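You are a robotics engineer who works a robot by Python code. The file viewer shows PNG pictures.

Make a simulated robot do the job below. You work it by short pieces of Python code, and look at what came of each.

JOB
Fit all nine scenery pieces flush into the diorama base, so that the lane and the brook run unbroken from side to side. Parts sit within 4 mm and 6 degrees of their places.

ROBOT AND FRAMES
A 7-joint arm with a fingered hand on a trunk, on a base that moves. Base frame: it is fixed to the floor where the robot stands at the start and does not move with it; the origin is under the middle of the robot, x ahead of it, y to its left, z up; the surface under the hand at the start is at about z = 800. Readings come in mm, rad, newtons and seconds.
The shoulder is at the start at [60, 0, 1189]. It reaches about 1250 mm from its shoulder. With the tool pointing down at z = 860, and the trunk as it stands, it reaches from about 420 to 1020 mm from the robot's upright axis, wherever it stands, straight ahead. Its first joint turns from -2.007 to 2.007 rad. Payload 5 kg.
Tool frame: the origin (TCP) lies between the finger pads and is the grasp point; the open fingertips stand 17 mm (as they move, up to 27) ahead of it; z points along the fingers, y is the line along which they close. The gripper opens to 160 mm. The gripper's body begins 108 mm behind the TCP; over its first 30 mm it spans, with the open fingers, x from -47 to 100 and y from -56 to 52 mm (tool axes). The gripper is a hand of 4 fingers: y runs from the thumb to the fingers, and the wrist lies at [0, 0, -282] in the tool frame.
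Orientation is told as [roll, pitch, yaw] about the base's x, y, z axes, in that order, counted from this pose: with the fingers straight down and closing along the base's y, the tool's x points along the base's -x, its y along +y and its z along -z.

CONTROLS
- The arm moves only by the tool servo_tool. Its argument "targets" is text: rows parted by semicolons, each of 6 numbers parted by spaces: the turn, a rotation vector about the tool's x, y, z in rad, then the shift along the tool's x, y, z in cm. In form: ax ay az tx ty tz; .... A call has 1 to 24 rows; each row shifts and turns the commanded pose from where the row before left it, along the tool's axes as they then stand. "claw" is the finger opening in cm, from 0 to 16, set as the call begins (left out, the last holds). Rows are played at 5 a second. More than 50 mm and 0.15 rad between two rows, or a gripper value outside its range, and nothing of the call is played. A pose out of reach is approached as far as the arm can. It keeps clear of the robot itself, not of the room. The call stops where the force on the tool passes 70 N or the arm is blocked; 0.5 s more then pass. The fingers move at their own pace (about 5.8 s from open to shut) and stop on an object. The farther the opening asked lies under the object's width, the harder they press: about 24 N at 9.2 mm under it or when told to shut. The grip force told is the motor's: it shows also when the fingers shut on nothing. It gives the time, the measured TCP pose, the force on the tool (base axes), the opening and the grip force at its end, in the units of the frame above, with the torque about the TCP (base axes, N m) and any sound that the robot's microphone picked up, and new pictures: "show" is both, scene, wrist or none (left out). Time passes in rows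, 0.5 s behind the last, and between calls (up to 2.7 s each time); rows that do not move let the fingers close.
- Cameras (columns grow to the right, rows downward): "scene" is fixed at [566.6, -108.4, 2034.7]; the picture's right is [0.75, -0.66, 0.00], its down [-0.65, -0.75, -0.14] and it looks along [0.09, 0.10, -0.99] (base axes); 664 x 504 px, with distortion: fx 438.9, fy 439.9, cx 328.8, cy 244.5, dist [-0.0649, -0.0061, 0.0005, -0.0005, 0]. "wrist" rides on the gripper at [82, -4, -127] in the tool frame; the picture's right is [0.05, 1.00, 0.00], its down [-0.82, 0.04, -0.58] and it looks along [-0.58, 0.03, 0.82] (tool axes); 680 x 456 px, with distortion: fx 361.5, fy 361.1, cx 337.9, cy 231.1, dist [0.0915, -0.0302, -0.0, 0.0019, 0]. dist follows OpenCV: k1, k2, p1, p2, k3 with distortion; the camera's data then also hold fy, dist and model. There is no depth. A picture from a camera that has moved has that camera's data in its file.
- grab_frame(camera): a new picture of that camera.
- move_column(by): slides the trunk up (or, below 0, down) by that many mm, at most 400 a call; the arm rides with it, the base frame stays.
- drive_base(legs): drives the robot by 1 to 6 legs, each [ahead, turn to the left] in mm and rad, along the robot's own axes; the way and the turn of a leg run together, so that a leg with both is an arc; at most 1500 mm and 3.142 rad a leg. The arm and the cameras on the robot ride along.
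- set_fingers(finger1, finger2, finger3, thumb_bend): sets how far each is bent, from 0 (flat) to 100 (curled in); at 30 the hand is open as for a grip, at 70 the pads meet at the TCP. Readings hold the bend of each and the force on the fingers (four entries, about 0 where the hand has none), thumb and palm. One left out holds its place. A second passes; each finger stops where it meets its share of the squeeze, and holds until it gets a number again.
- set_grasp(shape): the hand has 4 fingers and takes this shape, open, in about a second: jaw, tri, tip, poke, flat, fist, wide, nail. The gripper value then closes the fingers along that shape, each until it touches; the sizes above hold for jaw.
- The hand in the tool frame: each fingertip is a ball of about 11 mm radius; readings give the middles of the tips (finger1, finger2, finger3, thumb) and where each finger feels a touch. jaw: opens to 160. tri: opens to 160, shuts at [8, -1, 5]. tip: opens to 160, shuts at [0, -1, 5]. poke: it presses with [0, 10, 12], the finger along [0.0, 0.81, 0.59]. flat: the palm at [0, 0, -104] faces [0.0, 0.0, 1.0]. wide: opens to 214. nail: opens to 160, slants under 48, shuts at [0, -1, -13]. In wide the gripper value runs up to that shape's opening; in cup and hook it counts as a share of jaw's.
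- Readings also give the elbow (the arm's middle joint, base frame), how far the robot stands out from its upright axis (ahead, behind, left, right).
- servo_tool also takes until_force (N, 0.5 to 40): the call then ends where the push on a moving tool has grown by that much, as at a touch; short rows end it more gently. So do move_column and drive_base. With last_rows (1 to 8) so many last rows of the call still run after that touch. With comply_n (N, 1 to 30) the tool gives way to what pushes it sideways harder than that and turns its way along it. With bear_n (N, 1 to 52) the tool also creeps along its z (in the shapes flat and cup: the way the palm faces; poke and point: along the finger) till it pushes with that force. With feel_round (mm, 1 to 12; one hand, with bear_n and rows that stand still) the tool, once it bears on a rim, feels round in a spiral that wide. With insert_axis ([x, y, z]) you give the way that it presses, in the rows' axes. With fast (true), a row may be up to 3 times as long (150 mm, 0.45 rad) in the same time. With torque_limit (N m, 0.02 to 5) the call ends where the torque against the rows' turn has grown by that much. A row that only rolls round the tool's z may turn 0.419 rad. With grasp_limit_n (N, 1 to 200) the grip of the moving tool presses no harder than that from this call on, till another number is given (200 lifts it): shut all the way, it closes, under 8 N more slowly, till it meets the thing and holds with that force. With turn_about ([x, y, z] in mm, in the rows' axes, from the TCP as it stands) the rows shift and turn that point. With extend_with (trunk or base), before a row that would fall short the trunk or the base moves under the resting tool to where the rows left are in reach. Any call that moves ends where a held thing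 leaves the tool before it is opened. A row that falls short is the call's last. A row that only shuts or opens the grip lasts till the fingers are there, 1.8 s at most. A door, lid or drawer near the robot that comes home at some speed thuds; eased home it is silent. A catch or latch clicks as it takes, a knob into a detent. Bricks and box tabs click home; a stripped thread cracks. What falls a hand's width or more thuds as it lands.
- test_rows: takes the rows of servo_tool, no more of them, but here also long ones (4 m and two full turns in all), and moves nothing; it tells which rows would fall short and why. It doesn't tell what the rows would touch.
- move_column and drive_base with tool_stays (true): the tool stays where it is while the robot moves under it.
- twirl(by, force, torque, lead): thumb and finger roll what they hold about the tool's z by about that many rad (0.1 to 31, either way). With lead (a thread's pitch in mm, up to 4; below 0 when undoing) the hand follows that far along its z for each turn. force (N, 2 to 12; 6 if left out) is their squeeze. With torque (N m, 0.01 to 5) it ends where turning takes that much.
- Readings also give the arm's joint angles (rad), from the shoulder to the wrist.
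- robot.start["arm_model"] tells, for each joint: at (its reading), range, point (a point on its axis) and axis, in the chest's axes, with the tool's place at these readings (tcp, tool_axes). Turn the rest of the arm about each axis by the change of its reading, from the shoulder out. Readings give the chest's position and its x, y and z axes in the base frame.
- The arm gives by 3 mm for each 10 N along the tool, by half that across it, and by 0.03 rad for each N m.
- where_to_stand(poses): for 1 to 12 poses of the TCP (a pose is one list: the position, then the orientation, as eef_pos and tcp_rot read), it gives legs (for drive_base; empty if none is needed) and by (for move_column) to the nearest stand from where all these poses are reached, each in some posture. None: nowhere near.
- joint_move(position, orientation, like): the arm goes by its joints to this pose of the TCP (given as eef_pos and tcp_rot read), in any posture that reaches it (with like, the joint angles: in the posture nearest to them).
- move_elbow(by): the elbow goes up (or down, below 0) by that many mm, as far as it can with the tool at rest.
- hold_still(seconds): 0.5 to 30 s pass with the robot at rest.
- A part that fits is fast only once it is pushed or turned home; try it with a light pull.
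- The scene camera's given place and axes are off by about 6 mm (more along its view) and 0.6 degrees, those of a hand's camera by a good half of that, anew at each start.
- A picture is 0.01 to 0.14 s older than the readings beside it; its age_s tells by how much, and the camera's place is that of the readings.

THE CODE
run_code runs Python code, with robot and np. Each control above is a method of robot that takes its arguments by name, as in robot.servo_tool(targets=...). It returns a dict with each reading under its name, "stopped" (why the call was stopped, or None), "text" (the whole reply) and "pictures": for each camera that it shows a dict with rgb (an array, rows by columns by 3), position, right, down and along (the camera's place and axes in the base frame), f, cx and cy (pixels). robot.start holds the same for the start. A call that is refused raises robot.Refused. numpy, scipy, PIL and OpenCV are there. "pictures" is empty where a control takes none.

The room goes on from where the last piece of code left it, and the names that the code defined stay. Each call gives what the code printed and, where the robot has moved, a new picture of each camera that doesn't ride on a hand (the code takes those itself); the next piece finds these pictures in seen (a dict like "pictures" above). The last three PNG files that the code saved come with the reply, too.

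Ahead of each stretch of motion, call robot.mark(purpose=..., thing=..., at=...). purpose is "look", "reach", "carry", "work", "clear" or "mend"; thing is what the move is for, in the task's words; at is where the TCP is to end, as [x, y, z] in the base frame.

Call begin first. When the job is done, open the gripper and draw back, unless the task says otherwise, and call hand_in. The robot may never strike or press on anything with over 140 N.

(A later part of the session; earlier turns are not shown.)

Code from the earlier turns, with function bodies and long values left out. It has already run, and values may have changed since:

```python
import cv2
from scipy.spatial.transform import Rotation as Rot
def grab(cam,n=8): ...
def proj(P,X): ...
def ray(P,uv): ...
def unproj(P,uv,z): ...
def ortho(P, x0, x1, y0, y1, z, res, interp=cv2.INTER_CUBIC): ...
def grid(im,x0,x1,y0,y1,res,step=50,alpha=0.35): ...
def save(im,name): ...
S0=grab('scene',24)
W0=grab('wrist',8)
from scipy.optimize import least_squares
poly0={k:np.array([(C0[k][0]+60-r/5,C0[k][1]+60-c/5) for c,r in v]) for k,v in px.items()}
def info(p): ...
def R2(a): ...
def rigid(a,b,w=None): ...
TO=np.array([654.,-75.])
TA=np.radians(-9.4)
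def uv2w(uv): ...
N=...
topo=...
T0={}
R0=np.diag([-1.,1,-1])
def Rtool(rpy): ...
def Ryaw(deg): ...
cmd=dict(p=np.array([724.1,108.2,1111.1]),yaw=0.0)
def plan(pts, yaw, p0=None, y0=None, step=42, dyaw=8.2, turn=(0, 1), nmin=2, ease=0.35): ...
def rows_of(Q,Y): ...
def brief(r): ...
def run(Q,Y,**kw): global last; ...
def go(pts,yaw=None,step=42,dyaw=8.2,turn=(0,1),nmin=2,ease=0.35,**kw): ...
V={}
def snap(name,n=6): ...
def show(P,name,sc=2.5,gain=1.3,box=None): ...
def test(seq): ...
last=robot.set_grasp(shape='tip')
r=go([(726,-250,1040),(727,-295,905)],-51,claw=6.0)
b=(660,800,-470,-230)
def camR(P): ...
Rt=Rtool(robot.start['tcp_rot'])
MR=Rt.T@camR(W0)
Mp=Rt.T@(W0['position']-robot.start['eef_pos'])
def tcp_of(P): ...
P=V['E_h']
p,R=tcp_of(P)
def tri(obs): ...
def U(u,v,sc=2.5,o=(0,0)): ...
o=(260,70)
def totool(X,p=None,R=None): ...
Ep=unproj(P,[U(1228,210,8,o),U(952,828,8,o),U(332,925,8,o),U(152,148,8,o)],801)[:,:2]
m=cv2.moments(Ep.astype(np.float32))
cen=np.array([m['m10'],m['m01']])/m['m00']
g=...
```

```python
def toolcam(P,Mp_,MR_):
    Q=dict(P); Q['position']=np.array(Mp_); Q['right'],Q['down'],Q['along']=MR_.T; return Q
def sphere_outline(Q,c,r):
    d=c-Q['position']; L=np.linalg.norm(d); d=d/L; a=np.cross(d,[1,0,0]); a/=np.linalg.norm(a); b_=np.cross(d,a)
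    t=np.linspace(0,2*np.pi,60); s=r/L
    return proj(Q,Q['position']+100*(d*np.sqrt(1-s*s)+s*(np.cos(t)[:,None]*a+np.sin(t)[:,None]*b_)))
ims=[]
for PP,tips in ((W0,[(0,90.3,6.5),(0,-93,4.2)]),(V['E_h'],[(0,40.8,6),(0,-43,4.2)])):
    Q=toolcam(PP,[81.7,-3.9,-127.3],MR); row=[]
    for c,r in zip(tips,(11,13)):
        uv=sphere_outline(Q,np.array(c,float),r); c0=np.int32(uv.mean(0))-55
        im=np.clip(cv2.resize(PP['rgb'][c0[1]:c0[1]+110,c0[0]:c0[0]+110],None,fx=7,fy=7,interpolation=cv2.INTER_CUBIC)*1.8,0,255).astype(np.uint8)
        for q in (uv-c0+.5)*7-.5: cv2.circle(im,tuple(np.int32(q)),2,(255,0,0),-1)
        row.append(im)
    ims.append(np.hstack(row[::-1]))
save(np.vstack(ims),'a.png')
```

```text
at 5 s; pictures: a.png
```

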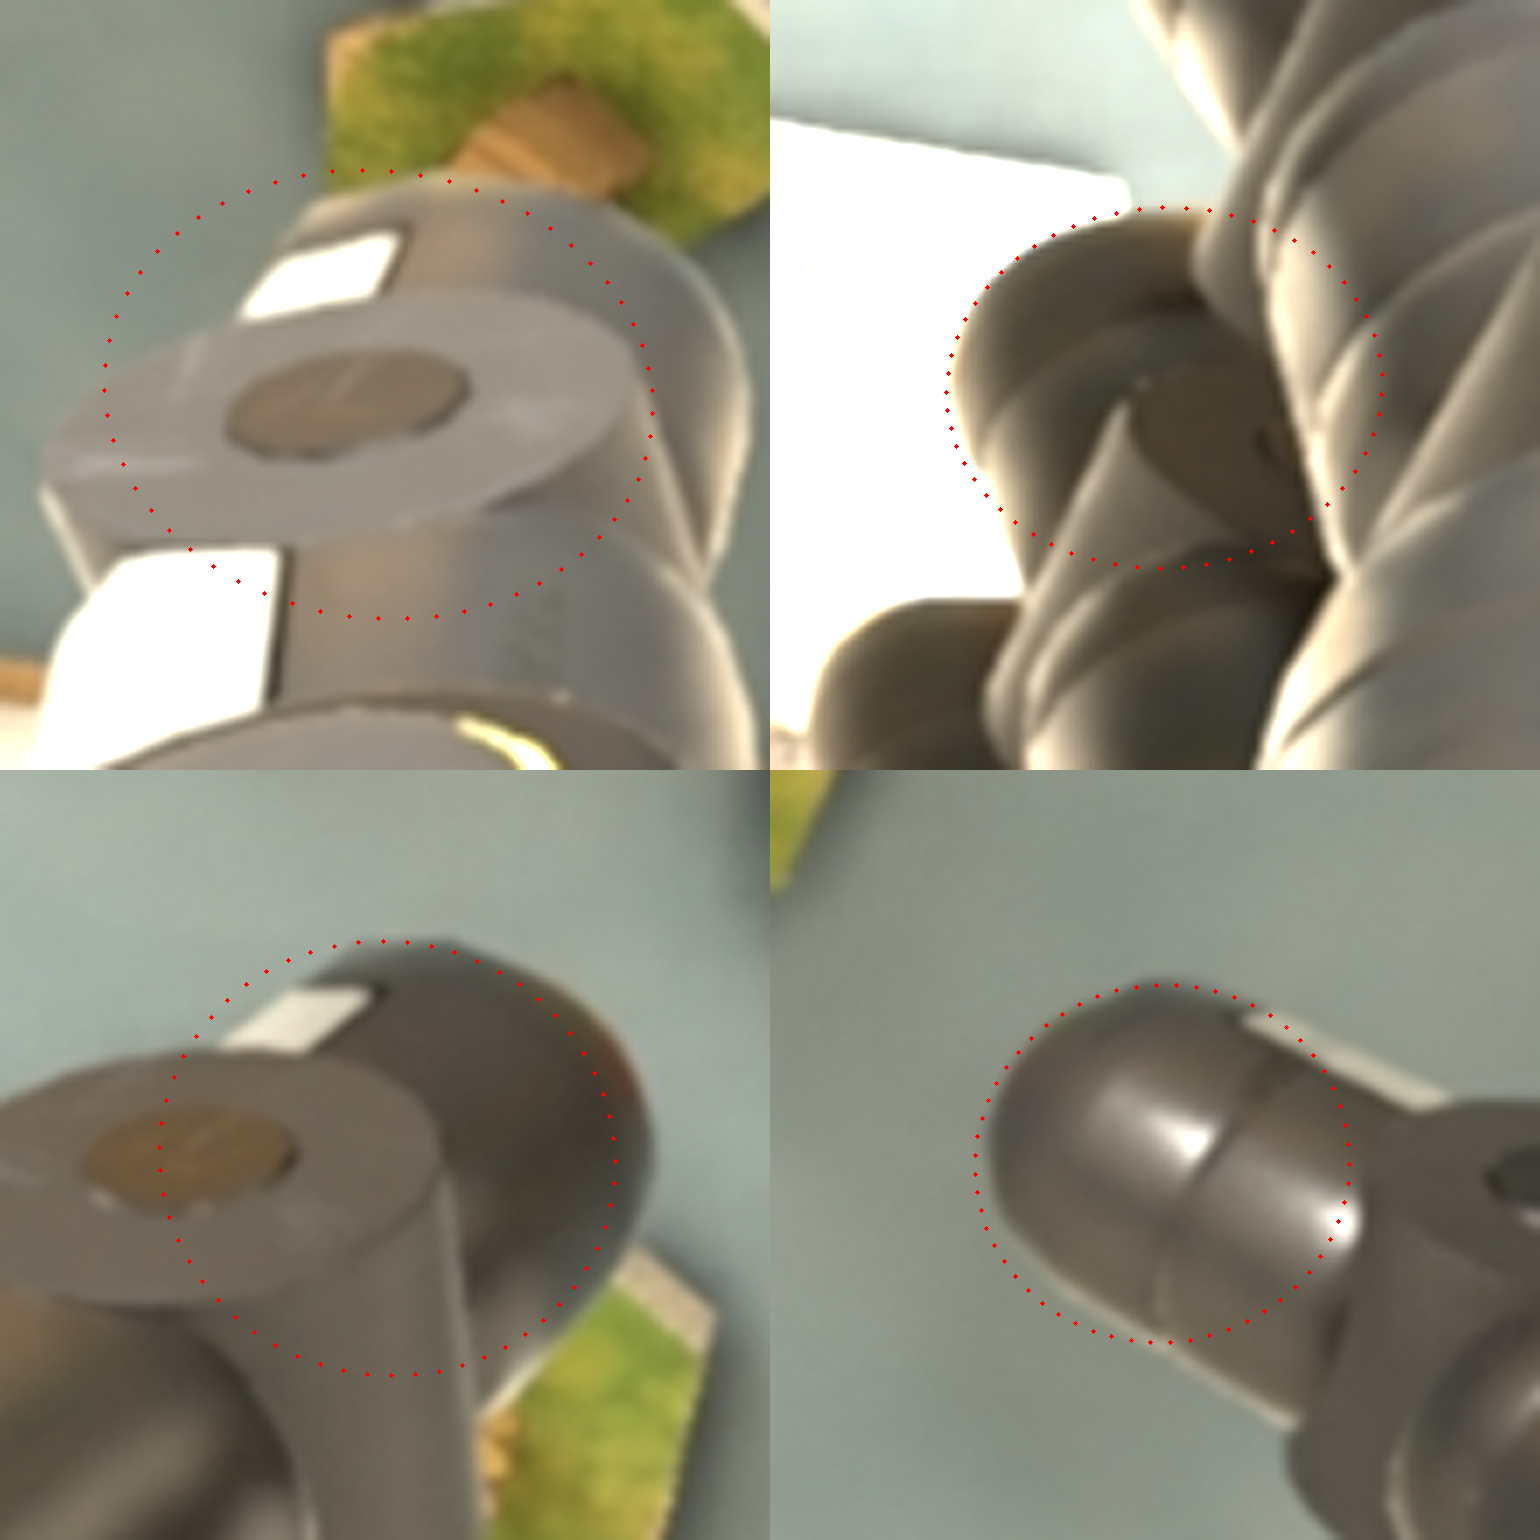

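```python
MP0=np.array([81.7,-3.9,-127.3])
def tcp_of(P):
    R=camR(P)@MR.T; return P['position']-R@MP0,R
tipobs=[]
for PP,c,r,pts,off in ((W0,(0,-93,4.2),13,[(750,390),(715,290),(620,205),(470,178)],(0,0)),(W0,(0,90.6,6.3),11,[(952,380),(1000,268),(1075,222),(1160,210)],(770,0)),
   (V['E_h'],(0,-43,4.2),13,[(655,1140),(625,1045),(560,985),(445,940),(635,1245)],(0,770)),(V['E_h'],(0,40.9,6),11,[(990,1150),(1030,1050),(1160,980),(1020,1245)],(770,770))):
    Q=toolcam(PP,MP0,MR); c0=np.int32(sphere_outline(Q,np.array([c[0],{90.6:90.3,40.9:40.8}.get(c[1],c[1]),6.5 if c[2]==6.3 else c[2]],float),r).mean(0))-55
    tipobs.append((np.array(c,float),r,(np.array(pts)-off+.5)/7-.5+c0))
def tipres(m):
    Q=toolcam(W0,MP0+m[:3],Rot.from_rotvec(m[3:6]).as_matrix()@MR); out=[]
    for c,r,uv in tipobs:
        d=ray(Q,uv); d/=np.linalg.norm(d,axis=1)[:,None]; out+=list(np.linalg.norm(np.cross(d,c-Q['position']),axis=1)-r)
    return np.array(out)
def cam(P,m=None,dv=None):
    m=MOUNT if m is None else m; p,R=tcp_of(P)
    dv=P.get('dv') if dv is None else dv
    if dv is not None: p=p+dv[:3]; R=Rot.from_rotvec(dv[3:]).as_matrix()@R
    return toolcam(P,p+R@(MP0+m[:3]),R@Rot.from_rotvec(m[3:6]).as_matrix()@MR)
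pobs=[[('start',U(358,461,6)),('E_h',U(1248,93))],[('start',U(612,893,6)),('E_h',U(1508,287))],[('start',U(72,355,6)),('E_h',U(1208,176,8,o))]]
def f(x):
    m=x[:6]; dv={'start':x[6:12],'E_h':x[12:18]}; X=x[18:].reshape(-1,3)
    r=[m[:3]/3,m[3:]/0.006,tipres(m)/0.5]+[np.r_[d[:3]/0.5,d[3:]/0.002] for d in dv.values()]+[[(X[0,2]-X[1,2])/0.2]]
    for Xi,ob in zip(X,pobs):
        for n,uv in ob: r.append((proj(cam(V[n],m,dv[n]),Xi)-uv)/0.7)
    return np.concatenate(r)
s=least_squares(f,np.r_[np.zeros(18),760,-197,800,843,-180,801,748,-248,790],x_scale='jac'); MOUNT=s.x[:6].copy()
print(MOUNT.round(4),s.x[18:].round(1),tipres(MOUNT).round(1),s.cost, np.sqrt(np.diag(np.linalg.inv(s.jac.T@s.jac))).round(3))
Pc=cam(V['E_h']); zt=s.x[20]
Ep=unproj(Pc,[U(1228,210,8,o),U(952,828,8,o),U(332,925,8,o),U(152,148,8,o)],zt)[:,:2]
def centroid(p):
    q=np.roll(p,-1,0); c=p[:,0]*q[:,1]-p[:,1]*q[:,0]; return ((p+q)*c[:,None]).sum(0)/(3*c.sum())
print(info(Ep),centroid(Ep))
```

```text
[ 2.6511e+00 -8.3320e-01 -5.1553e+00  7.4000e-03 -1.2000e-03  2.7000e-03] [ 755.2 -198.   811.2  836.6 -181.7  811.2  743.5 -247.6  802.3] [ 0.7  0.5  0.4 -0.3 -0.4 -0.   0.  -0.2 -0.6 -0.4 -0.6  0.1 -0.4  0.1
  0.1  0.2 -0.2] 7.684433281847278 [6.790e-01 7.210e-01 5.720e-01 3.000e-03 4.000e-03 3.000e-03 4.880e-01
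 4.990e-01 4.960e-01 2.000e-03 2.000e-03 2.000e-03 4.880e-01 4.990e-01
 4.960e-01 2.000e-03 2.000e-03 2.000e-03 1.180e+00 8.150e-01 2.130e+00
 1.808e+00 1.047e+00 2.119e+00 1.374e+00 8.800e-01 3.185e+00]
v0<75> 52.9 v1<119> 54.2 v2<88> 64.6 v3<79> 79.7 [ 728.0311538  -294.53091568]
at 5 s; pictures: none, as the robot has not moved
```

```python
r=go([(727.0,-295.4,842)],claw=4.2,show='wrist')
Pw=r['pictures']['wrist']; Rt=Rtool(r['tcp_rot']); print('mount',Rt.T@(Pw['position']-r['eef_pos']),(Rt.T@camR(Pw)).round(4))
P=snap('E_l'); print(tcp_of(P)[0],P['position'],Pw['position'],r['fingertips']); show(P,'a.png')
```

```text
t 6.0 stop None pos [727.6, -292.2, 840.8] rot [  0.17   0.11 -50.88] | cmd [ 727.  -295.4  842. ] -51.0 | F [0.1, -0.4, -0.1] T [0.01, 0.01, -0.02] w 44.6 ff 0.0
mount [  80.49840566   -3.83438806 -125.45132185] [[ 5.150e-02 -8.157e-01 -5.762e-01]
 [ 9.987e-01  4.200e-02  2.980e-02]
 [-1.000e-04 -5.770e-01  8.167e-01]]
[ 728.83158064 -293.24088852  839.2049472 ] [ 673.7 -232.6  966.4] [ 673.7 -232.6  966.4] [[29.8, 122.4, -12.4], [0.3, 31.7, 6.4], [-30.9, 122.5, -11.7], [-0.1, -35.4, 3.9]]
at 6 s; pictures: scene, a.png
```

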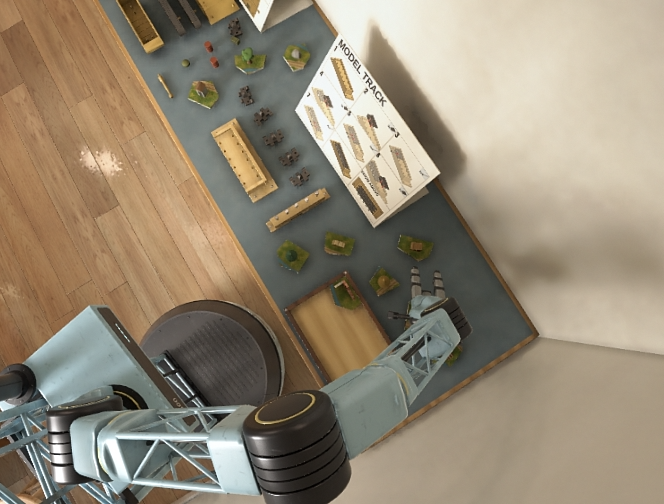

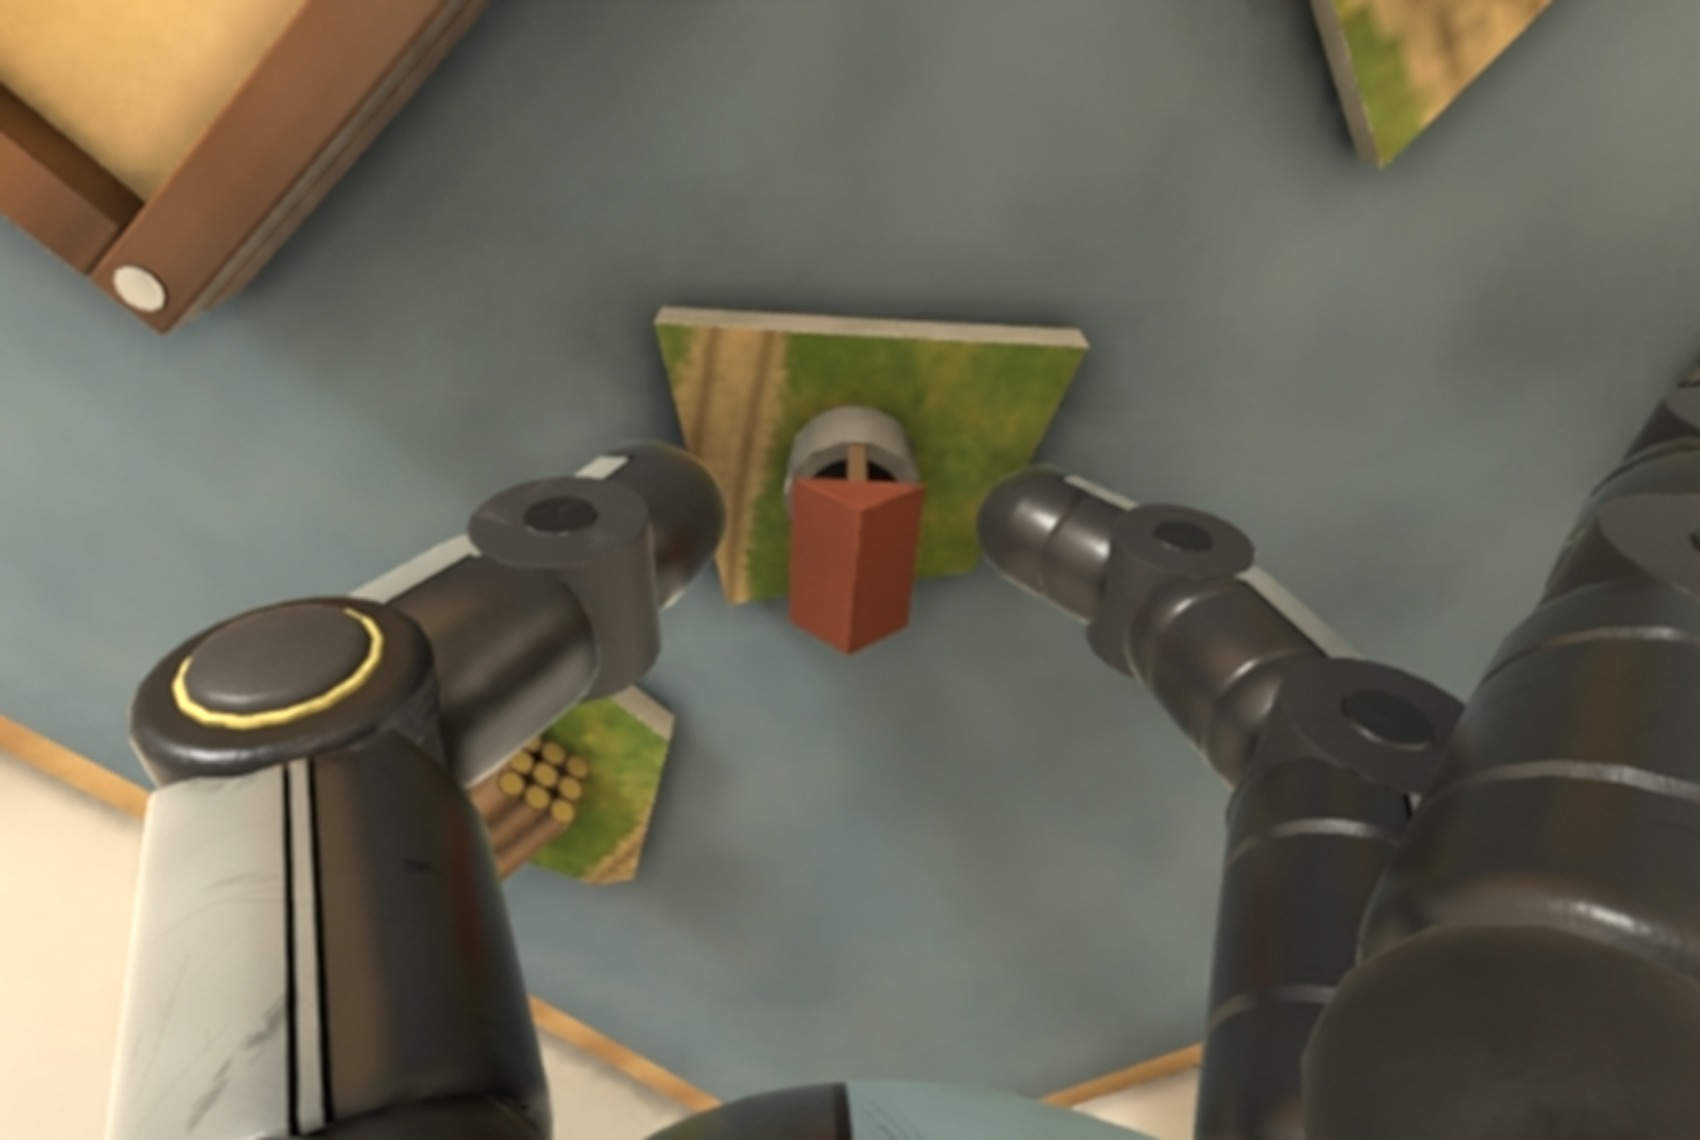

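```python
from scipy.ndimage import map_coordinates, gaussian_filter1d
MRold=MR.copy(); u_,s_,vt_=np.linalg.svd(R0@camR(W0)+Rt.T@camR(Pw)); MR=u_@vt_
MOUNT[3:]=Rot.from_matrix(Rot.from_rotvec(MOUNT[3:]).as_matrix()@MRold@MR.T).as_rotvec()
def tcp_cam(P):
    R=camR(P)@MR.T; return P['position']-R@MP0,R
def tcp_of(P):
    if 'tcp' not in P:
        p,R=tcp_cam(P); R2_=Rtool(P['rot']); P['tcp']=((p+P['eef'])/2,Rot.from_matrix([R,R2_]).mean().as_matrix())
    return P['tcp']
# ---- parameters: name -> value, prior mean, prior sigma
PAR={}; PRI={}
def par(n,v,sig,mean=None):
    PAR[n]=np.array(v,float).ravel(); PRI[n]=(PAR[n].copy() if mean is None else np.array(mean,float).ravel(),np.broadcast_to(np.array(sig,float),PAR[n].shape).copy())
par('mount',MOUNT,[3,3,3,.006,.006,.006],np.zeros(6)); par('zt',[811],10); par('th',[9],3); par('zb',[819],10)
def addview(n):
    if 'v:'+n not in PAR: par('v:'+n,np.zeros(6),[.6,.6,.6,.0015,.0015,.0015])
def tcpv(n,Pm=None):
    Pm=PAR if Pm is None else Pm; p,R=tcp_of(V[n]); d=Pm['v:'+n]; return p+d[:3],Rot.from_rotvec(d[3:]).as_matrix()@R
def camv(n,Pm=None):
    Pm=PAR if Pm is None else Pm; addview(n); p,R=tcpv(n,Pm); m=Pm['mount']
    return toolcam(V[n],p+R@(MP0+m[:3]),R@Rot.from_rotvec(m[3:]).as_matrix()@MR)
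# shapes are kept in tray axes about their centroid
INST={}
for k in topo:
    q=np.array([N[n] for n in topo[k]],float)[:,::-1]*-1
    if k!='X':
        th,t=T0[k]; q=(poly0[k]@R2(th).T+t-TO)@R2(TA); c=centroid(q); par('s:'+k,q-c,3)
        par('p:'+k,[*centroid(poly0[k]),TA-th],[20,20,.5]); INST[k]=dict(shape=k,kind='table')
    else: par('s:X',q,3)
par('p:tray',[*TO,TA],[20,20,.5])
def frame(inst,view=None,Pm=None):
    Pm=PAR if Pm is None else Pm; I=INST[inst]; kd=I['kind']
    if kd=='held':
        q=Pm['p:'+inst]; p,R=tcpv(view,Pm); return p+R@q[:3],R@R0@Rot.from_rotvec([q[3],q[4],0]).as_matrix()@Rot.from_rotvec([0,0,q[5]]).as_matrix()
    if kd=='table': q=Pm['p:'+inst]; z=Pm['zt'][0]
    else:
        T=Pm['p:tray']; q=Pm.get('p:'+inst,np.zeros(3)); q=np.r_[T[:2]+R2(T[2])@q[:2],T[2]+q[2]]; z=Pm[I.get('z','zb')][0]
    R=np.eye(3); R[:2,:2]=R2(q[2]); return np.array([q[0],q[1],z]),R
def shape(inst,Pm=None):
    Pm=PAR if Pm is None else Pm; s=INST[inst]['shape']
    if s in('in','out'):
        w,h,t=Pm['dim']; t=t if s=='out' else 0; return np.array([[t,t],[t,-w-t],[-h-t,-w-t],[-h-t,t]])
    return Pm['s:'+s].reshape(-1,2)
def verts(inst,view=None,dz=0,Pm=None):
    p,R=frame(inst,view,Pm); s=shape(inst,Pm); return p+np.c_[s,np.full(len(s),dz)]@R.T
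EOBS={}; POBS={}
def normrays(P,uv): return ray(toolcam(P,[0,0,0],np.eye(3)),uv)
def eres(key,Pm,C=None):
    view,inst=key; o_=EOBS[key]; C=camv(view,Pm) if C is None else C; Rc=np.c_[C['right'],C['down'],C['along']]
    p,R=frame(inst,view,Pm); s=shape(inst,Pm); e=o_['e']; dz=-o_['low']*Pm['th'][0]
    A=(p+np.c_[s[e],dz]@R.T-C['position'])@Rc; B=(p+np.c_[s[(e+1)%len(s)],dz]@R.T-C['position'])@Rc
    n=np.cross(A,B); return (n*o_['d']).sum(1)/np.linalg.norm(n[:,:2],axis=1)*361.3
def deps(key):
    view,inst=key; I=INST[inst]; d=['mount','v:'+view,'p:'+inst,'th','dim' if I['shape'] in('in','out') else 's:'+I['shape']]
    d+={'held':[],'table':['zt'],'tray':['p:tray',I.get('z','zb')]}[I['kind']]; return d
EXTRA={}
def blocks():
    B=[(['mount'],lambda Pm:tipres(Pm['mount'])/0.8,0)]
    for key in EOBS: B.append((deps(key),lambda Pm,key=key:eres(key,Pm),EOBS[key]['w']))
    for (view,pt),uv in POBS.items(): B.append((['mount','v:'+view,'x:'+pt],lambda Pm,view=view,pt=pt,uv=uv:(proj(camv(view,Pm),Pm['x:'+pt])-uv)/0.5,0))
    return B+[(d,f_,0) for d,f_ in EXTRA.values()]
def solve(free=None,it=6,quiet=False):
    global COV,IDX
    names=list(PAR) if free is None else free; idx={};n=0
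    for k in names: idx[k]=np.arange(n,n+len(PAR[k])); n+=len(PAR[k])
    B=[b_ for b_ in blocks() if any(d in idx for d in b_[0])]
    for _ in range(it):
        H=np.zeros((n,n)); g=np.zeros(n); cost=0
        for k in names:
            m,sg=PRI[k]; H[idx[k],idx[k]]+=1/sg**2; g[idx[k]]+=(PAR[k]-m)/sg**2; cost+=(((PAR[k]-m)/sg)**2).sum()
        for d,f_,w in B:
            r0=np.asarray(f_(PAR)); J=[];ii=[]
            for k in dict.fromkeys(d):
                if k not in idx: continue
                for j in range(len(PAR[k])):
                    v=PAR[k][j]; PAR[k][j]=v+1e-5; J.append((f_(PAR)-r0)/1e-5); PAR[k][j]=v; ii.append(idx[k][j])
            J=np.array(J).T; ww=np.ones(len(r0)) if np.isscalar(w) else w**2/(1+(r0/0.7)**2)
            H[np.ix_(ii,ii)]+=J.T@(J*ww[:,None]); g[ii]+=J.T@(ww*r0); cost+=(ww*r0**2).sum()
        dx=-np.linalg.solve(H,g)
        for k in names: PAR[k]+=dx[idx[k]]
    COV=np.linalg.inv(H); IDX=idx
    if not quiet: print('cost',round(cost,1),'mount',PAR['mount'].round(4),'zt',PAR['zt'].round(1),'th',PAR['th'].round(1),'zb',PAR['zb'].round(1))
def sd(k): return np.sqrt(np.diag(COV)[IDX[k]])
def corners(view,inst,d,sc=2.5,o=(0,0)):
    # rough corners read from a picture: each counts for its two edges
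    addview(view); n=len(shape(inst)); uv=[];e=[]
    for i,q in d.items(): uv+=[U(*q,sc,o)]*2; e+=[i,(i-1)%n]
    EOBS[(view,inst)]=dict(uv=np.array(uv),d=normrays(V[view],uv),e=np.array(e),low=np.zeros(len(e)),w=np.ones(len(e)))
def detect(view,inst,spec,rng=2.0):
    # spec: edge -> list of (from,to) shares along the edge; edge+100 = its lower edge
    C=camv(view); im=V[view]['rgb']; ycc=cv2.cvtColor(im.astype(np.float32),cv2.COLOR_RGB2YCrCb); UV=[];E=[];Lw=[];Wt=[]
    for e_,segs in spec.items():
        low=e_>=100; e=e_%100; X=verts(inst,view,-PAR['th'][0]*low); A,B=X[e],X[(e+1)%len(X)]
        L=np.linalg.norm(proj(C,A)-proj(C,B)); L=min(L,900); t=np.linspace(0,1,int(L/1.5)+2); ok=np.zeros(len(t),bool)
        for a,b_ in (segs or [(0,1)]): ok|=(t>=a)&(t<=b_)
        t=t[ok&(t*L>3)&((1-t)*L>3)]; Xs=A+t[:,None]*(B-A); p=proj(C,Xs); tg=proj(C,Xs+(B-A)*1e-3)-p; tg/=np.linalg.norm(tg,axis=1)[:,None]; nr=np.c_[tg[:,1],-tg[:,0]]
        dd=Xs-C['position']; ok=(p[:,0]>5)&(p[:,0]<674)&(p[:,1]>5)&(p[:,1]<450)&(dd@C['along']>0.6*np.linalg.norm(dd,axis=1)); p,nr,t,Xs=p[ok],nr[ok],t[ok],Xs[ok]
        if 'mask' in V[view] and len(p):
            ok=V[view]['mask'](p,Xs,inst); p,nr,t=p[ok],nr[ok],t[ok]
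        if len(p)<4: continue
        ss=np.arange(-6,6.01,0.1); q=p[:,None]+ss[None,:,None]*nr[:,None]
        pr=np.stack([map_coordinates(ycc[...,c],[q[...,1],q[...,0]],order=3,mode='nearest') for c in range(3)],-1)
        pr=gaussian_filter1d(pr,0.8,axis=0); gr=gaussian_filter1d(pr,5,axis=1,order=1)*10; gm=np.sqrt((gr**2*[1,2,2]).sum(-1))
        pk=np.zeros_like(gm); pk[:,1:-1]=gm[:,1:-1]*((gm[:,1:-1]>=gm[:,2:])&(gm[:,1:-1]>=gm[:,:-2])); sc=pk*np.exp(-.5*(ss/rng)**2)*(np.abs(ss)<=rng*1.3)
        j=sc.argmax(1); ok=sc.max(1)>2.0; off=ss[j]
        if ok.sum()<4: continue
        w=ok*1.0/(1+((off-np.median(off[ok]))/1.0)**2)
        for _ in range(10): co=np.polyfit(t,off,1,w=np.sqrt(w)+1e-9); rr=off-np.polyval(co,t); w=ok/(1+(rr/0.3)**2)
        ok&=np.abs(rr)<0.7
        if ok.sum()<4: continue
        UV+=list((p+off[:,None]*nr)[ok]); m=int(ok.sum()); E+=[e]*m; Lw+=[low*1.]*m; Wt+=[1/np.sqrt(0.4**2+m*(0.35 if low else 0.15)**2)]*m
    if UV: EOBS[(view,inst)]=dict(uv=np.array(UV),d=normrays(V[view],UV),e=np.array(E),low=np.array(Lw),w=np.array(Wt))
    else: EOBS.pop((view,inst),None)
def overlay(view,insts,box=(0,680,0,456),sc=2.5,gain=1.4,extra=()):
    C=camv(view); im=np.clip(cv2.resize(V[view]['rgb'][box[2]:box[3],box[0]:box[1]],None,fx=sc,fy=sc,interpolation=cv2.INTER_CUBIC)*gain,0,255).astype(np.uint8)
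    T=lambda uv:np.int32(np.clip(((uv-[box[0],box[2]]+.5)*sc-.5),-1e5,1e5)*16)
    def pl(X,col):
        for i in range(len(X)):
            Z=X[i]+np.linspace(0,1,40)[:,None]*(X[(i+1)%len(X)]-X[i]); dd=Z-C['position']; Z=Z[dd@C['along']>0.62*np.linalg.norm(dd,axis=1)]
            if len(Z)>1: cv2.polylines(im,[T(proj(C,Z))],False,col,1,cv2.LINE_AA,4)
    for inst in insts:
        pl(verts(inst,view),(255,0,255))
        if (view,inst) in EOBS:
            for q in T(EOBS[(view,inst)]['uv']): cv2.circle(im,tuple(q),20,(0,255,255),-1,cv2.LINE_AA,4)
    for X in extra: pl(X,(255,255,0))
    return im
def report(view=None):
    for key,o_ in EOBS.items():
        if view and key[0] not in view: continue
        r=eres(key,PAR); ee=o_['e']+100*o_['low'].astype(int); print(key,' '.join('%d:%.2f(%d)'%(e,r[ee==e].mean(),(ee==e).sum()) for e in np.unique(ee)))
for n in V: addview(n)
corners('E_h','E',{0:(1228,210),1:(952,828),2:(332,925),3:(152,148)},8,o)
corners('E_l','E',{0:(1088,348),1:(972,573),2:(731,605),3:(655,323)})
corners('start','C',{0:(790,445),1:(358,461),2:(295,30),3:(595,85)},6); corners('E_h','C',{1:(1248,94)}); corners('E_l','C',{1:(1383,168)})
corners('start','B',{0:(1722,213),1:(1353,466),2:(1168,205)},6)
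corners('start','D',{0:(1067,973),4:(928,828),3:(612,893)},6); corners('E_h','D',{3:(1508,287),2:(1520,397)})
corners('E_h','F',{0:(698,587),1:(670,716)}); corners('E_l','F',{0:(668,740),1:(634,880),2:(595,884)})
par('x:screwTR',[615,-342,820],30); POBS[('E_h','screwTR')]=np.array(U(322,187)); POBS[('E_l','screwTR')]=np.array(U(139,288))
solve(it=10); report()
for _ in range(2):
    detect('E_h','E',{0:0,1:[(0,.22),(.8,1)],2:0,3:0,103:0},1.5)
    detect('E_l','E',{0:[(0,.42)],1:[(0,.2),(.8,1)],2:[(0,.25),(.66,1)],3:0,103:0},1.5)
    detect('start','C',{0:0,1:[(0,.3),(.65,1)],2:[(.45,1)],3:0,103:0},1.5); detect('E_h','C',{0:0,1:0},1.5); detect('E_l','C',{0:0,1:0,101:0},1.5)
    detect('start','B',{0:0,1:0,2:0,4:0},1.5); detect('start','D',{0:[(0,.35)],2:[(.3,1)],3:0,4:0,104:0},1.5); detect('E_h','D',{1:[(.15,1)],2:0,3:0,102:0,103:0},1.5)
    solve()
report(); print(sd('zt'),sd('mount')); print(PAR['p:E'],info(shape('E')))
for n in V: print(n,tcpv(n)[0].round(1),PAR['v:'+n].round(4),V[n]['cmd'])
p,R=tcpv('E_l'); print('well in tool',(np.r_[centroid(verts('E')[:,:2]),PAR['zt']]-p)@R)
save(overlay('E_h','ECDF',(200,680,0,300),4),'a.png'); save(overlay('E_l','ECDF',(200,680,0,360),4),'b.png')
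```

```text
cost 17.1 mount [ 2.8939e+00 -1.7592e+00 -4.6626e+00  4.5000e-03 -1.6000e-03  9.0000e-04] zt [809.2] th [9.] zb [819.]
('E_h', 'E') 0:0.12(2) 1:0.27(2) 2:-0.36(2) 3:-0.18(2)
('E_l', 'E') 0:-0.08(2) 1:-0.26(2) 2:0.23(2) 3:0.14(2)
('start', 'C') 0:-0.03(2) 1:0.12(2) 2:0.01(2) 3:0.10(2)
('E_h', 'C') 0:0.33(1) 1:0.29(1)
('E_l', 'C') 0:-0.14(1) 1:-0.21(1)
('start', 'B') 0:0.01(2) 1:-0.04(2) 2:0.02(1) 4:-0.05(1)
('start', 'D') 0:0.05(1) 2:0.10(1) 3:-0.10(2) 4:0.05(2)
('E_h', 'D') 1:3.65(1) 2:-0.07(2) 3:0.26(1)
('E_h', 'F') 0:0.25(2) 1:0.32(1) 5:0.96(1)
('E_l', 'F') 0:-0.59(2) 1:-0.02(2) 2:0.02(1) 5:-0.11(1)
cost 50.5 mount [ 3.5946e+00 -8.9240e-01 -4.3069e+00  8.3000e-03 -6.4000e-03  3.9000e-03] zt [810.4] th [8.8] zb [819.]
cost 50.2 mount [ 3.6279e+00 -7.8610e-01 -4.2913e+00  8.8000e-03 -6.7000e-03  4.2000e-03] zt [810.6] th [8.8] zb [819.]
('E_h', 'E') 0:-0.02(52) 1:-0.02(17) 2:-0.06(61) 3:-0.06(82) 103:-0.30(82)
('E_l', 'E') 0:0.02(26) 1:0.02(22) 2:0.05(38) 3:0.10(111) 103:-0.11(107)
('start', 'C') 0:-0.06(44) 1:-0.01(27) 2:-0.00(16) 3:0.07(39) 103:-0.27(40)
('E_h', 'C') 0:0.01(33) 1:-0.04(26)
('E_l', 'C') 0:0.02(66) 1:0.03(46) 101:0.05(46)
('start', 'B') 0:0.00(45) 1:-0.01(31) 2:0.00(23) 4:-0.02(18)
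('start', 'D') 0:-0.01(12) 2:0.06(8) 3:-0.11(19) 4:0.06(18) 104:-0.20(18)
('E_h', 'D') 1:0.01(33) 2:-0.11(25) 3:0.02(63) 102:0.70(24) 103:0.10(78)
('E_h', 'F') 0:0.20(2) 1:0.44(1) 5:0.64(1)
('E_l', 'F') 0:-0.28(2) 1:-0.04(2) 2:0.01(1) 5:-0.13(1)
[1.29666579] [0.68165303 0.5112651  0.72974551 0.00199996 0.00289287 0.00275741]
[ 7.27936143e+02 -2.95118801e+02  6.53620169e-01] v0<75> 52.7 v1<118> 55.0 v2<88> 64.2 v3<79> 79.0
start [ 724.3  108.5 1110.9] [-0.1491  0.0035  0.082  -0.0002 -0.     -0.0007] (array([ 724.1,  108.2, 1111.1]), 0.0)
E_h [ 728.8 -293.8  902.9] [ 6.147e-01  4.587e-01 -6.190e-02 -1.000e-04 -2.000e-04  4.000e-04] (array([ 727., -295.,  905.]), -51.0)
E_l [ 727.5 -293.1  839.9] [-4.727e-01 -4.533e-01 -2.040e-02 -1.000e-04 -1.000e-04 -0.000e+00] (array([ 727. , -295.4,  842. ]), -51.0)
well in tool [-1.71857904 -0.61387737 29.25861446]
at 6 s; pictures: a.png, b.png
```

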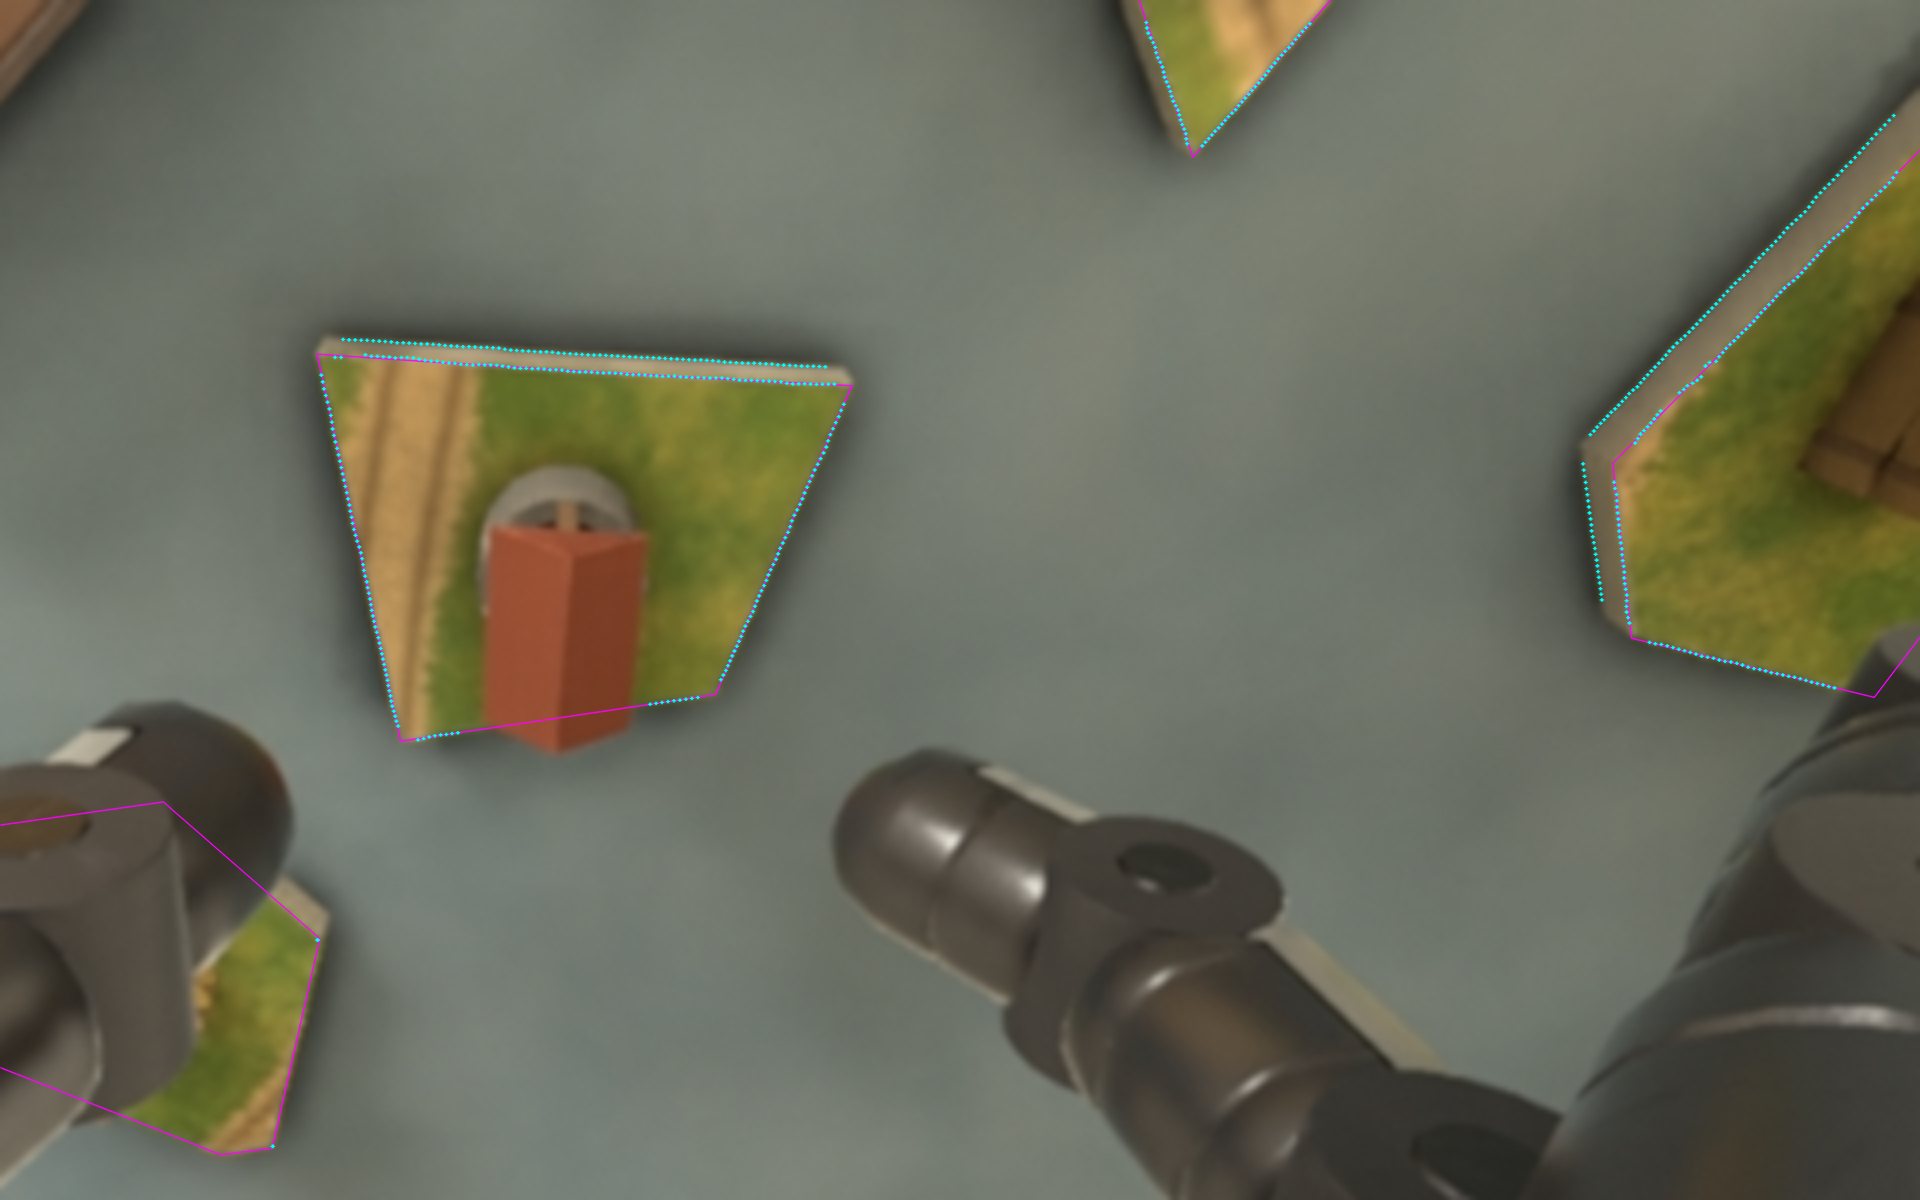

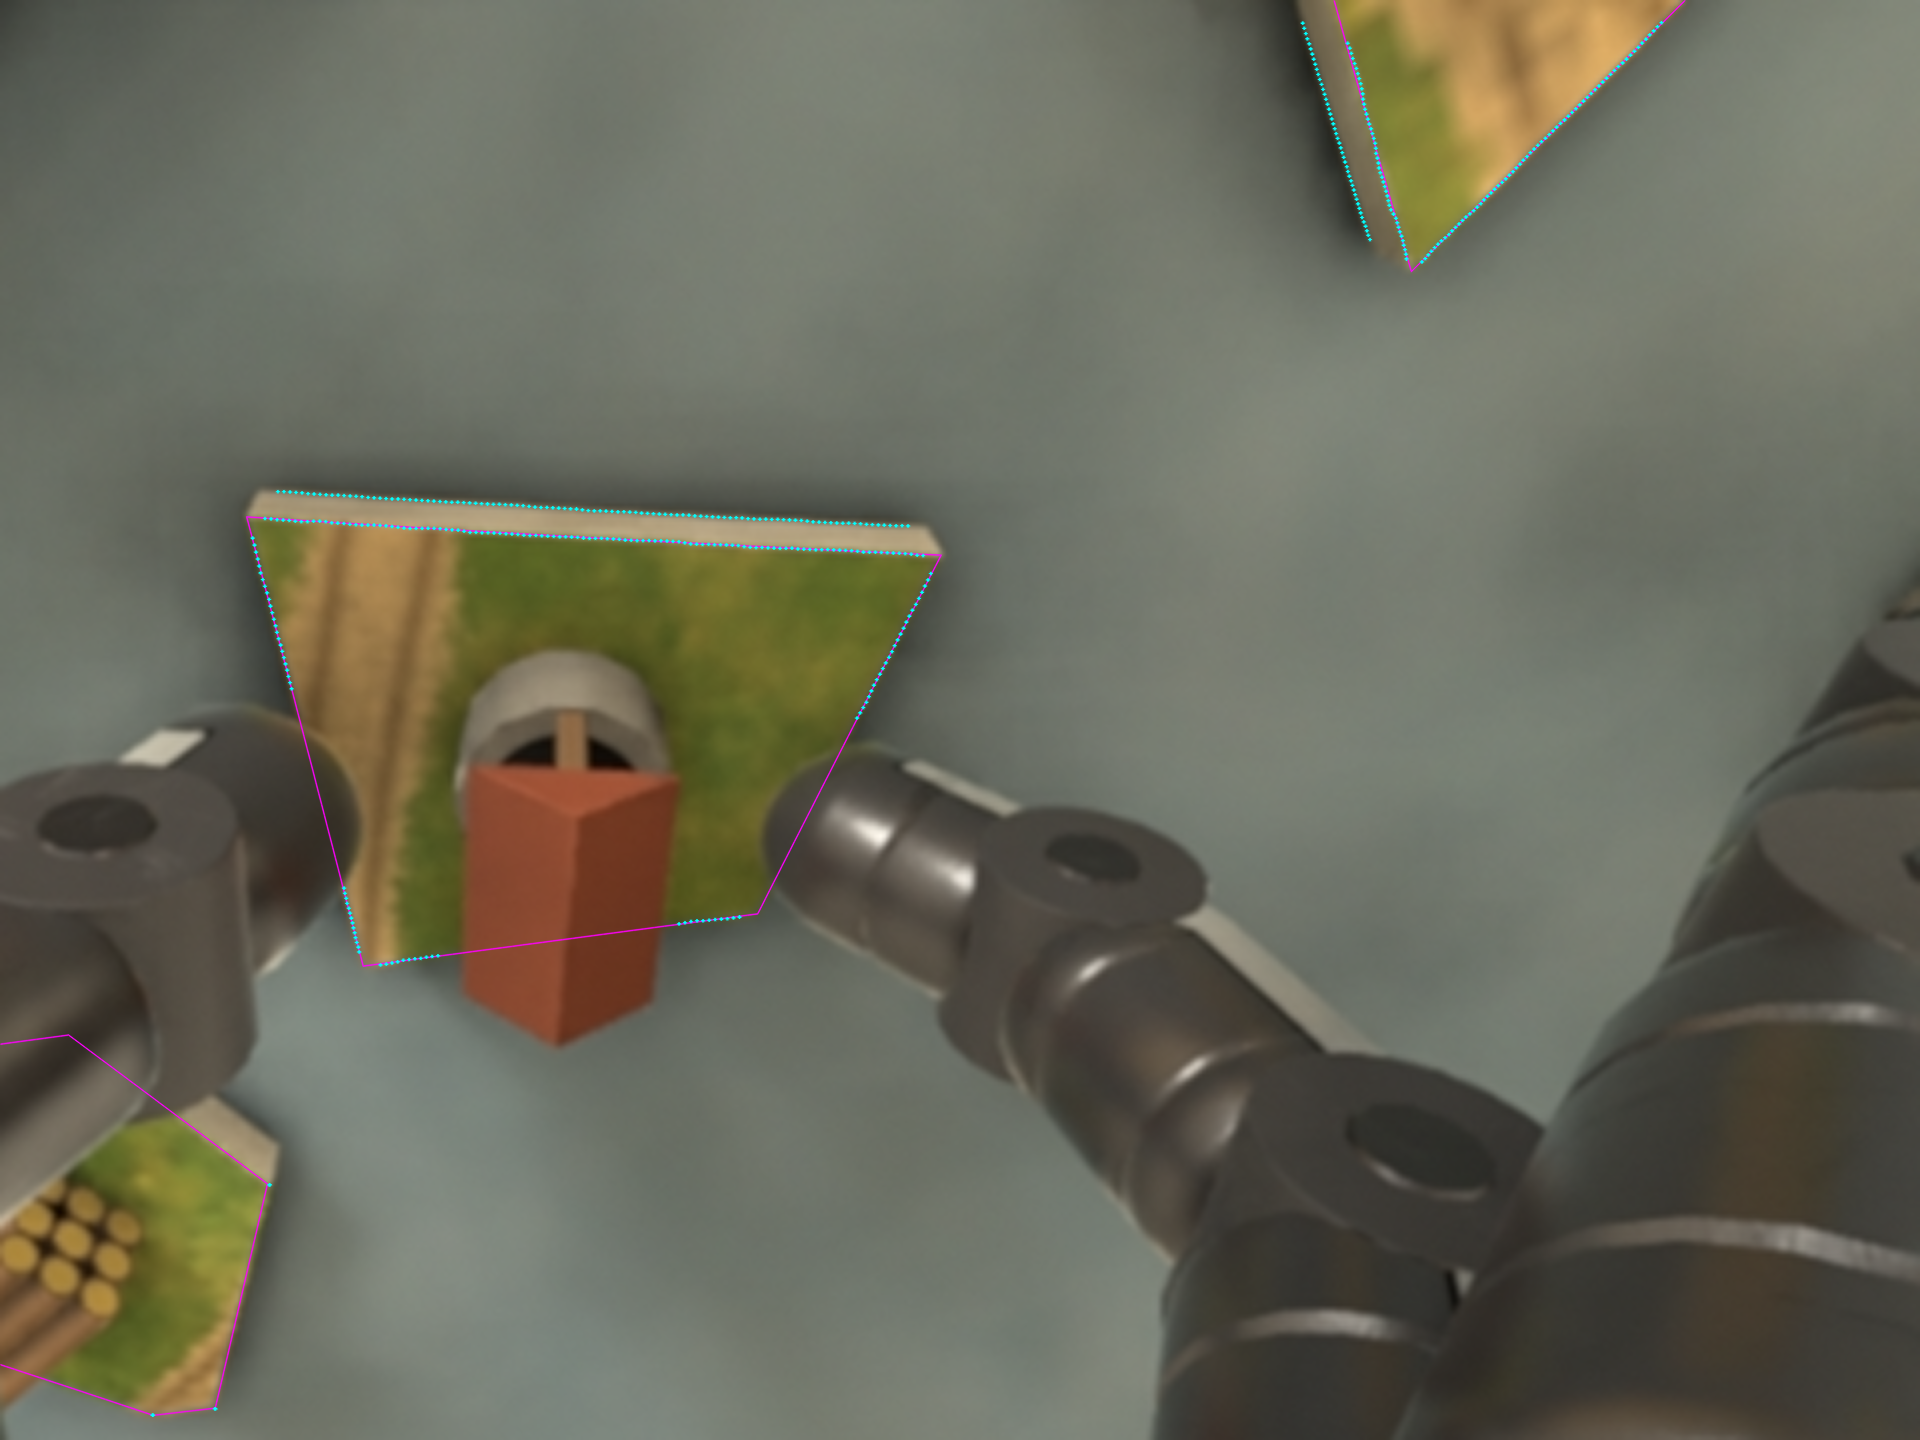

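```python
def rel_tool(d): return cmd['p']+Ryaw(cmd['yaw'])@np.array(d,float)
def grip(cm,n=1,**kw):
    global last
    last=robot.servo_tool(targets='; '.join(['0 0 0 0 0 0']*n),claw=cm,**kw); brief(last); print(last['finger forces'],last['fingertips']); return last
r=go([rel_tool([-1.6,-0.5,10.0])]); print(r['finger forces'])
r=grip(0,grasp_limit_n=14); print(r['text'])
P=snap('E_g'); show(P,'a.png')
```

```text
t 6.8 stop None pos [727.0, -296.2, 833.0] rot [  0.17   0.11 -50.88] | cmd [ 727.6 -297.   832. ] -51.0 | F [0.8, 0.2, -0.5] T [0.0, -0.01, 0.0] w 42.4 ff 0.0
[0.1, 0.0, 0.1, 0.0, 0.0, 0.0]
t 8.5 stop None pos [727.0, -296.0, 833.0] rot [  0.17   0.   -50.88] | cmd [ 727.6 -297.   832. ] -51.0 | F [0.0, -0.2, -0.1] T [0.02, -0.03, -0.01] w 21.5 ff 13.7
[0.0, 11.8, 0.0, 0.0, 11.2, 0.0] [[29.7, 113.2, -5.9], [0.2, 20.6, 6.0], [-29.8, 112.8, -5.6], [-0.3, -21.7, 4.2]]
clock: 8.5
eef_pos: [727.0, -296.0, 833.0]
tcp_rot: [0.003, 0.0, -0.888]
force: [0.0, -0.2, -0.1]
mean force: [-0.22, -0.16, 0.04]
ft_torque: [0.02, -0.03, -0.01]
grip_width: 21.5
finger_force: 13.7
shape: tip
bend: [12.0, 65.0, 12.0, 65.0]
finger forces: [0.0, 11.8, 0.0, 0.0, 11.2, 0.0]
fingertips: [[29.7, 113.2, -5.9], [0.2, 20.6, 6.0], [-29.8, 112.8, -5.6], [-0.3, -21.7, 4.2]]
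touch: [-, [-0.1, 14.1, 7.0], -, [-0.4, -12.1, 6.9]]
joint angles: [0.562, 0.927, 0.209, 1.593, -0.274, 0.651, -0.897]
elbow: [424.4, -215.8, 1458.0]
joints allow a turn about the tool's z of: [4.887, -2.618]
trunk travel left (down, up): [-544.0, 446.0]
robot x, y, heading: [-2.6, 0.8, -0.002]
stands out: [852.0, 310.0, 350.0, 357.0]
chest position: [0.1, -0.7, 1189.1]
chest axes: [[1.0, 0.0, -0.0001], [0.0, 1.0, 0.0001], [0.0001, -0.0001, 1.0]]
at 8 s; pictures: scene, a.png
```

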